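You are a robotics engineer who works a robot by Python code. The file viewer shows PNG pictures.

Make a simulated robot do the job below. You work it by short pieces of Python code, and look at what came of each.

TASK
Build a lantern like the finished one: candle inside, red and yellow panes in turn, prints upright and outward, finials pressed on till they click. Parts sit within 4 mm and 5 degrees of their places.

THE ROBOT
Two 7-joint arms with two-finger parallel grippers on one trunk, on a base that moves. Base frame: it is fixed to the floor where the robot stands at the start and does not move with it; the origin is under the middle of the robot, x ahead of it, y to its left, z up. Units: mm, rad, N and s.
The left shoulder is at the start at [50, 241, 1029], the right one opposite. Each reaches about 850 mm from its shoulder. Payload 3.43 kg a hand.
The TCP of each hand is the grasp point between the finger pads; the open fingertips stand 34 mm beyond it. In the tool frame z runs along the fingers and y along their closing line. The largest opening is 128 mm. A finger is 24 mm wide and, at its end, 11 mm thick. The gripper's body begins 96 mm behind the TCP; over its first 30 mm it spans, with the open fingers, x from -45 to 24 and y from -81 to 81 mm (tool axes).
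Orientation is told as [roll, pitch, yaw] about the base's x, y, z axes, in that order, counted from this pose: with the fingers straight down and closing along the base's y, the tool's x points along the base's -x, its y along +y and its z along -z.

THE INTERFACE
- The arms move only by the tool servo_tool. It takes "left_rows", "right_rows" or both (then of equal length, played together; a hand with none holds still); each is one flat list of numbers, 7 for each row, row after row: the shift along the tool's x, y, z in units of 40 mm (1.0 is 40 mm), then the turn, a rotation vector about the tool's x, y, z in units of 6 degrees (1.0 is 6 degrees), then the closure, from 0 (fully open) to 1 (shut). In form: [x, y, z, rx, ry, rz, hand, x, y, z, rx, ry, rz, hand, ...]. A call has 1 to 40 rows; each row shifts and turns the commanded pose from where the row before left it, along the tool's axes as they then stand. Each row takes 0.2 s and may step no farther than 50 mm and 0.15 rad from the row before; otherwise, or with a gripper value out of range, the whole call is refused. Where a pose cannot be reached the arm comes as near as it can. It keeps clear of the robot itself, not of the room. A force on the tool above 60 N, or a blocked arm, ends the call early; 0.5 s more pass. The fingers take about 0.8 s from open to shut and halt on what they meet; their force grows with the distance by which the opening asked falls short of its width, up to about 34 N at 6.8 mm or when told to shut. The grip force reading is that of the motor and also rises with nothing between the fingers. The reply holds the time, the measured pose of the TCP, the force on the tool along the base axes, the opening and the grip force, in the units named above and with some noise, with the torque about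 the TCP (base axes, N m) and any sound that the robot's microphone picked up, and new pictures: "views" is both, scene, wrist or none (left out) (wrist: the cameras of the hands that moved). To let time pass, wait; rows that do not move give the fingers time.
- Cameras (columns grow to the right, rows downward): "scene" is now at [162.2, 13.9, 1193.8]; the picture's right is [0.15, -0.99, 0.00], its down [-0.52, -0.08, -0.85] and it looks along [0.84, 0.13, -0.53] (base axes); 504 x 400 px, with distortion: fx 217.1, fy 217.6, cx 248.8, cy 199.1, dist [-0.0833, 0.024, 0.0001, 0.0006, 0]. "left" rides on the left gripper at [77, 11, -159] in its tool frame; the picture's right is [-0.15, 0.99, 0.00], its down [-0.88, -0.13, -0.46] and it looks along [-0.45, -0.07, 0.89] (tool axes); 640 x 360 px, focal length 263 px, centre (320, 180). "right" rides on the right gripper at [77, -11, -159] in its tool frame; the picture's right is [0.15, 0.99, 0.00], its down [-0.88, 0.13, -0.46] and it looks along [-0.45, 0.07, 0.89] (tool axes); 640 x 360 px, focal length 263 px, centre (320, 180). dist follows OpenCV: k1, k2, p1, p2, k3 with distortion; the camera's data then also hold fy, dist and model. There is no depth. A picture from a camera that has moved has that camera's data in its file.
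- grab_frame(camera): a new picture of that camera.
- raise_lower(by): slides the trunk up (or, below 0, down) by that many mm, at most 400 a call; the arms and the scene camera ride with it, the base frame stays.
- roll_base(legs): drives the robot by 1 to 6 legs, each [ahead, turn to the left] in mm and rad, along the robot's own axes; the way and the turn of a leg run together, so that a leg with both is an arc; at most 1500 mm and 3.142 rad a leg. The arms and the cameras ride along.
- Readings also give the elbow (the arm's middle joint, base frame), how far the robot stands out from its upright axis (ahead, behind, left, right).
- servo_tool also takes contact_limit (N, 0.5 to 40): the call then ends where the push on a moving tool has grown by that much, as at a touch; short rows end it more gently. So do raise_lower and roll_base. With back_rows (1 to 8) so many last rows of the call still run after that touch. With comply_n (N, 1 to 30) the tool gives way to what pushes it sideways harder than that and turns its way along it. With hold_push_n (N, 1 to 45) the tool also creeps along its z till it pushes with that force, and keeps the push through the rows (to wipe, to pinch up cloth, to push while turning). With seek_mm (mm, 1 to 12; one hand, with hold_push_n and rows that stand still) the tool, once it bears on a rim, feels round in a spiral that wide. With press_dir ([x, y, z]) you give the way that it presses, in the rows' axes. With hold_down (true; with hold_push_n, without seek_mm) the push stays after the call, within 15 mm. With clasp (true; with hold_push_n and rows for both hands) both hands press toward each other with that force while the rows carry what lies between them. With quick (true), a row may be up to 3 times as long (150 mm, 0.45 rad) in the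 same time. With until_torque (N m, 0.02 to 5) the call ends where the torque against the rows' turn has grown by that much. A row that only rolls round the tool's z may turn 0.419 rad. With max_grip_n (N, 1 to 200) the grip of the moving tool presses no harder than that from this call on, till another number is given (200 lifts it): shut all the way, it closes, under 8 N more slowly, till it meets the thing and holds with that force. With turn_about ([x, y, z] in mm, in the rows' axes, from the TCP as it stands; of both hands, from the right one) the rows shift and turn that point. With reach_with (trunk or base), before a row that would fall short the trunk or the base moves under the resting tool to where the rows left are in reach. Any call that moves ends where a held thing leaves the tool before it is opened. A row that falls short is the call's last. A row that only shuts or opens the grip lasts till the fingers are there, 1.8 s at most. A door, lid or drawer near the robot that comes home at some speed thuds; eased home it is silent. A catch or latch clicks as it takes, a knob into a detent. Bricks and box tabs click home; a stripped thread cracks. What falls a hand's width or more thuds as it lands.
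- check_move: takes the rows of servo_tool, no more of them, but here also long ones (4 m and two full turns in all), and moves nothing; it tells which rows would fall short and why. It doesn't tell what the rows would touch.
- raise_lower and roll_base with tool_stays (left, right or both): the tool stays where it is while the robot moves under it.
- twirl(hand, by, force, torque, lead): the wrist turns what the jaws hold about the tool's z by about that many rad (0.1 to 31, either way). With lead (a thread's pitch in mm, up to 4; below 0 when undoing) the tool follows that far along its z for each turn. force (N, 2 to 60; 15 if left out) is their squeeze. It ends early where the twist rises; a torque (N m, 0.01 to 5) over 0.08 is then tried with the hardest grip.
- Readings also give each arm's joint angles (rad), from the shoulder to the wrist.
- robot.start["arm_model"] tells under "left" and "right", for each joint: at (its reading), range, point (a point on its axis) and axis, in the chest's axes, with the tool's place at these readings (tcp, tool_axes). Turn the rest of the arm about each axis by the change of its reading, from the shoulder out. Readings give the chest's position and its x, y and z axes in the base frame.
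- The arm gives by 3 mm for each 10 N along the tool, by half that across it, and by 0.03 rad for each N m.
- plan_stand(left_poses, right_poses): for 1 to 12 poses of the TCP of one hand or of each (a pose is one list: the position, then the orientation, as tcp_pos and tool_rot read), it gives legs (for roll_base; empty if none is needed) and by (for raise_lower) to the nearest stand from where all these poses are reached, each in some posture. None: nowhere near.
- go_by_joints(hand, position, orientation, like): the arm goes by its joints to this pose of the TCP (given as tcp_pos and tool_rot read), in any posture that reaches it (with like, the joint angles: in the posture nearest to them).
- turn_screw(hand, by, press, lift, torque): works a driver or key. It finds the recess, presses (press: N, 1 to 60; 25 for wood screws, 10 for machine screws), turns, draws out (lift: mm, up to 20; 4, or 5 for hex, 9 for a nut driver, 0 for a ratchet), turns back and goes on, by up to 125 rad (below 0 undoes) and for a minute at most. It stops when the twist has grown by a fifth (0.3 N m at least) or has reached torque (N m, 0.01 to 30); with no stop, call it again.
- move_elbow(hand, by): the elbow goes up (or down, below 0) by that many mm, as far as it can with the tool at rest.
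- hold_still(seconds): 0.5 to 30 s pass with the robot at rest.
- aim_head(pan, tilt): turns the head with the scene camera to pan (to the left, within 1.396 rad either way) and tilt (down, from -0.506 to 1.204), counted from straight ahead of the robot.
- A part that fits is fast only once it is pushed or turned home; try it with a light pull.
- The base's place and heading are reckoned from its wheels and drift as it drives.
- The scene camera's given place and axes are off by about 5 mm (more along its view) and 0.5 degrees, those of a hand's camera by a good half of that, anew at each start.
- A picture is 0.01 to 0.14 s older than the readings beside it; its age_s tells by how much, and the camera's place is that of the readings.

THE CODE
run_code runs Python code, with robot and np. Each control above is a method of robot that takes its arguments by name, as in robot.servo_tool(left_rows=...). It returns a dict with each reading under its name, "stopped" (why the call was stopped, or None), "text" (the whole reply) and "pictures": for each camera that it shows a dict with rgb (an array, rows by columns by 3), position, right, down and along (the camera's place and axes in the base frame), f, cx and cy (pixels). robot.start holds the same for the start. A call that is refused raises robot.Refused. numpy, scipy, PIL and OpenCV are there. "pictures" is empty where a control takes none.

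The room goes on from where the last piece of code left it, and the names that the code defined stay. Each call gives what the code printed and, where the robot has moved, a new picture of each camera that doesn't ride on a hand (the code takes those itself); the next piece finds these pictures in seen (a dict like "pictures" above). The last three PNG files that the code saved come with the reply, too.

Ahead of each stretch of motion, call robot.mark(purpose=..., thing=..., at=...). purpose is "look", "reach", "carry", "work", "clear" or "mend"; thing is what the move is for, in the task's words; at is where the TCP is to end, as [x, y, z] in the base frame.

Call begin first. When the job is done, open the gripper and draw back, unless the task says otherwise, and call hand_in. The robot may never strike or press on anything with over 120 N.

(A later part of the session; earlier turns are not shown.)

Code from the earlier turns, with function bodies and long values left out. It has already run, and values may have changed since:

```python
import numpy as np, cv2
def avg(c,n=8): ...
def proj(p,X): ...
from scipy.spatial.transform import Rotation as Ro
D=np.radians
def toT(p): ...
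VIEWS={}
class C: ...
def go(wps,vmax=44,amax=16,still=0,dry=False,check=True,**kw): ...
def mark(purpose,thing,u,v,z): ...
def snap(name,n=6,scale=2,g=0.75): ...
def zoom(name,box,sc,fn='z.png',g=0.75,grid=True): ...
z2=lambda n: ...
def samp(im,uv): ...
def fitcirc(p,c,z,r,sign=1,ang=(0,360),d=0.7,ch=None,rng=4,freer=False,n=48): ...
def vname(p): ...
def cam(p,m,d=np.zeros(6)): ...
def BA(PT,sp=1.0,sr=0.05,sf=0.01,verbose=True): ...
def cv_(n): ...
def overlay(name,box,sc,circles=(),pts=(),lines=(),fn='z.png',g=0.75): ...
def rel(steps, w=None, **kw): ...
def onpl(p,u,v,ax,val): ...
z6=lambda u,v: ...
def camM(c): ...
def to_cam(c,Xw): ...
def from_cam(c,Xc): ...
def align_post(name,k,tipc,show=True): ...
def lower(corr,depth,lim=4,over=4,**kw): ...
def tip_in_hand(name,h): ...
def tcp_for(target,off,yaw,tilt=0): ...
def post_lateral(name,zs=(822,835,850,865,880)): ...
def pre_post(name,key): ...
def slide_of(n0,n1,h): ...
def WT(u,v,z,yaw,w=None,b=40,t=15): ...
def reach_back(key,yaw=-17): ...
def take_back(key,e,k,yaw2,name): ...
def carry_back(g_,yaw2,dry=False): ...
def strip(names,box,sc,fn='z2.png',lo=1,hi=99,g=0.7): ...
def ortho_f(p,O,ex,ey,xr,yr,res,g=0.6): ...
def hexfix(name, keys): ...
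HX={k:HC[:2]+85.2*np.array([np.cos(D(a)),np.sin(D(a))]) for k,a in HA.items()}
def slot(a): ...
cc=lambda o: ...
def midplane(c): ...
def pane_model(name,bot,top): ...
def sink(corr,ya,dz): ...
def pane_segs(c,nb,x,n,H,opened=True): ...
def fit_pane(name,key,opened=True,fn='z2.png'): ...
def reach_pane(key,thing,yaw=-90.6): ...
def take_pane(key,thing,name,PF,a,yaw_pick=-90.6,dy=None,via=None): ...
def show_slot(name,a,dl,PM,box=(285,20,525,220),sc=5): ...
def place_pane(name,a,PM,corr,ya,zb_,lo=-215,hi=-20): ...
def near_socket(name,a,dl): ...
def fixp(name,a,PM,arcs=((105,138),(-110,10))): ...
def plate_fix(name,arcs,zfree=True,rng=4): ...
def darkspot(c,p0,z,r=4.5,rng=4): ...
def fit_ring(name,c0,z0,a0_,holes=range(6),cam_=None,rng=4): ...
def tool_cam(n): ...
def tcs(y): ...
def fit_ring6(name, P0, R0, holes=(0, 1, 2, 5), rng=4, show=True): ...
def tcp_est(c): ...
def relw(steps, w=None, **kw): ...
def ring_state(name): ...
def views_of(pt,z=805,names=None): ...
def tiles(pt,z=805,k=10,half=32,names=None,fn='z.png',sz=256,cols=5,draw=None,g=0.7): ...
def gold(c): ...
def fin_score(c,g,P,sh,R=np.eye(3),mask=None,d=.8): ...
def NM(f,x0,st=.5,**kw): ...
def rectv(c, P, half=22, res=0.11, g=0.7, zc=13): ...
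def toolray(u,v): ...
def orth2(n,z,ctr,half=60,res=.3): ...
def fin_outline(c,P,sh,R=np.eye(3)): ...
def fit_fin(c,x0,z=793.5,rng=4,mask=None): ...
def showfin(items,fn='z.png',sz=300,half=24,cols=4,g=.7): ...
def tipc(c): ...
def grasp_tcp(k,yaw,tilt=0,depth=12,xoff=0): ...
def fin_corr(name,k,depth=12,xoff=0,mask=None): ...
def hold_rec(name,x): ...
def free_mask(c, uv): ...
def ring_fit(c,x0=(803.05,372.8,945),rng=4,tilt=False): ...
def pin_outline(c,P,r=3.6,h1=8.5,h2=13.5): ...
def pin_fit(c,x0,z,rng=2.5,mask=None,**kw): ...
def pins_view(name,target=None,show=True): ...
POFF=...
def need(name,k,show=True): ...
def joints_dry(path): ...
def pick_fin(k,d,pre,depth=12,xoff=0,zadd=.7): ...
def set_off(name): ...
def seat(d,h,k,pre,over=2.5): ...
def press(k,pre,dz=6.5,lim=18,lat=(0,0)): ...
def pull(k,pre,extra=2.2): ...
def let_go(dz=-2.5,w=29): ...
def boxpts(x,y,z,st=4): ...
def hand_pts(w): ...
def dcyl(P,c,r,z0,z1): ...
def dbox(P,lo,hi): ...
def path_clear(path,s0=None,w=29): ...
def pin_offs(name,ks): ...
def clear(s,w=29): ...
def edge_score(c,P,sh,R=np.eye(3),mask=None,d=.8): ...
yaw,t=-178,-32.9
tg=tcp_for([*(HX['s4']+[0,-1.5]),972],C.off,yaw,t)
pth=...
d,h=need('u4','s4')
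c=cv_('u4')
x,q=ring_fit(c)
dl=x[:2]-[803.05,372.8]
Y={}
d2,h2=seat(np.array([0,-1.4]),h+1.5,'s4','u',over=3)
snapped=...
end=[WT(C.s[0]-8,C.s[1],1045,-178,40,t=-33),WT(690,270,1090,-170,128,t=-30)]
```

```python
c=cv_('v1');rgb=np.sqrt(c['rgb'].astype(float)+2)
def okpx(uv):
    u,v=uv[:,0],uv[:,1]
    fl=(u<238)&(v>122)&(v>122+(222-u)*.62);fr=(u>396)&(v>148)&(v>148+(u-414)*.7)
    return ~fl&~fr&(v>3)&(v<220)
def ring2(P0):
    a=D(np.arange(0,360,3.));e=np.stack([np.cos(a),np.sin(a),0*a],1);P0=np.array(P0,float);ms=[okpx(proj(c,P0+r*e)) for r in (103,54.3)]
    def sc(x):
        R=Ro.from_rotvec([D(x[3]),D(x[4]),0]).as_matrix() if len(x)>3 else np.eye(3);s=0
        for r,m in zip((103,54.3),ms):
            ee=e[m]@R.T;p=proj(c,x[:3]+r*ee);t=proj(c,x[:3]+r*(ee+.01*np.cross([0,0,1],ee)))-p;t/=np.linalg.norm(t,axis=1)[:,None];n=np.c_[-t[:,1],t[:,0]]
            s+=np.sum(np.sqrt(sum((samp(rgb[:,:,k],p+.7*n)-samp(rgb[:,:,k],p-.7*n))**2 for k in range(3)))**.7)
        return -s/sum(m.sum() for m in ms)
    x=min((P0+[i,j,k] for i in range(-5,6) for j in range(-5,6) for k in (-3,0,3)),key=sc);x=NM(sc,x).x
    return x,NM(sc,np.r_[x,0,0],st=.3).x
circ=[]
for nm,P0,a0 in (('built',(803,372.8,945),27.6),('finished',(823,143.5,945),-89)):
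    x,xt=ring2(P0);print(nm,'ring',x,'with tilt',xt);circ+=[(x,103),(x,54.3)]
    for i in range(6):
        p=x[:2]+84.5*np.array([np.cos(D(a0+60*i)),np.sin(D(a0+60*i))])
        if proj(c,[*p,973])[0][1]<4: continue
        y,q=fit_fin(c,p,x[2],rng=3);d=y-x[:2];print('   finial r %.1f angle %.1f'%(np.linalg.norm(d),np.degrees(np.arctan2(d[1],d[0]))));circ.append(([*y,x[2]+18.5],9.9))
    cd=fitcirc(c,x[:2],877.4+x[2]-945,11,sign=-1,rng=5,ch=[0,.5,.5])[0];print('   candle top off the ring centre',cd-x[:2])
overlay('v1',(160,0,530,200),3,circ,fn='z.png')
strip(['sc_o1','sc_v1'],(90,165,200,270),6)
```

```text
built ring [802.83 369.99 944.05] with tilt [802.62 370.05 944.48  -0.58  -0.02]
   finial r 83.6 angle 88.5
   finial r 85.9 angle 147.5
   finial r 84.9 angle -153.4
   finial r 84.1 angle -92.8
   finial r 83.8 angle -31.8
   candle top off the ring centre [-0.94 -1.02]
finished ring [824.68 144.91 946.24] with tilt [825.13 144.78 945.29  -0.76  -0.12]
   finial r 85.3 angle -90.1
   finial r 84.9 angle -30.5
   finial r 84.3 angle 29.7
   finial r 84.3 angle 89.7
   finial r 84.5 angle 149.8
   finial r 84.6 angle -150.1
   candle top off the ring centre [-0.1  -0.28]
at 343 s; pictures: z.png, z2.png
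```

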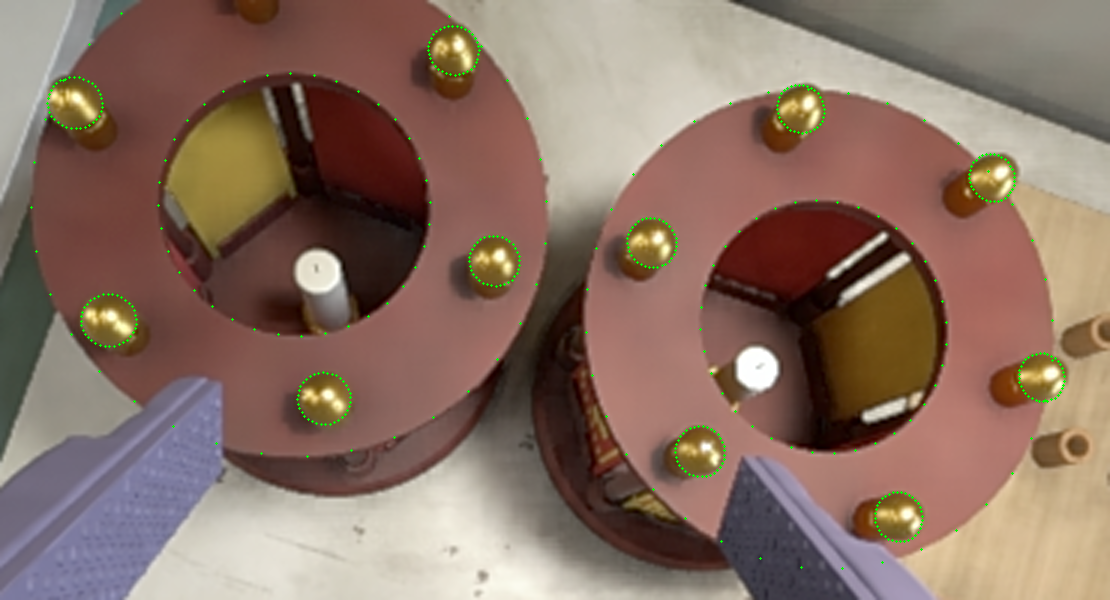

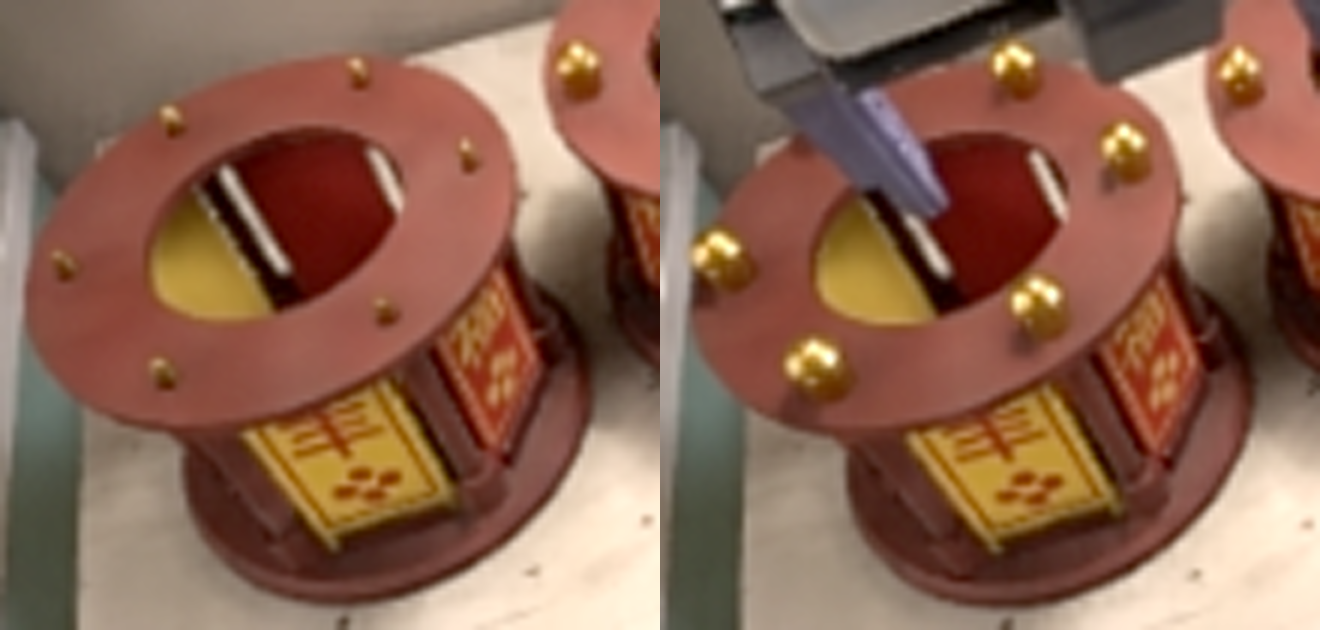

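Request:
hand_in()

```text
Handed in.
```

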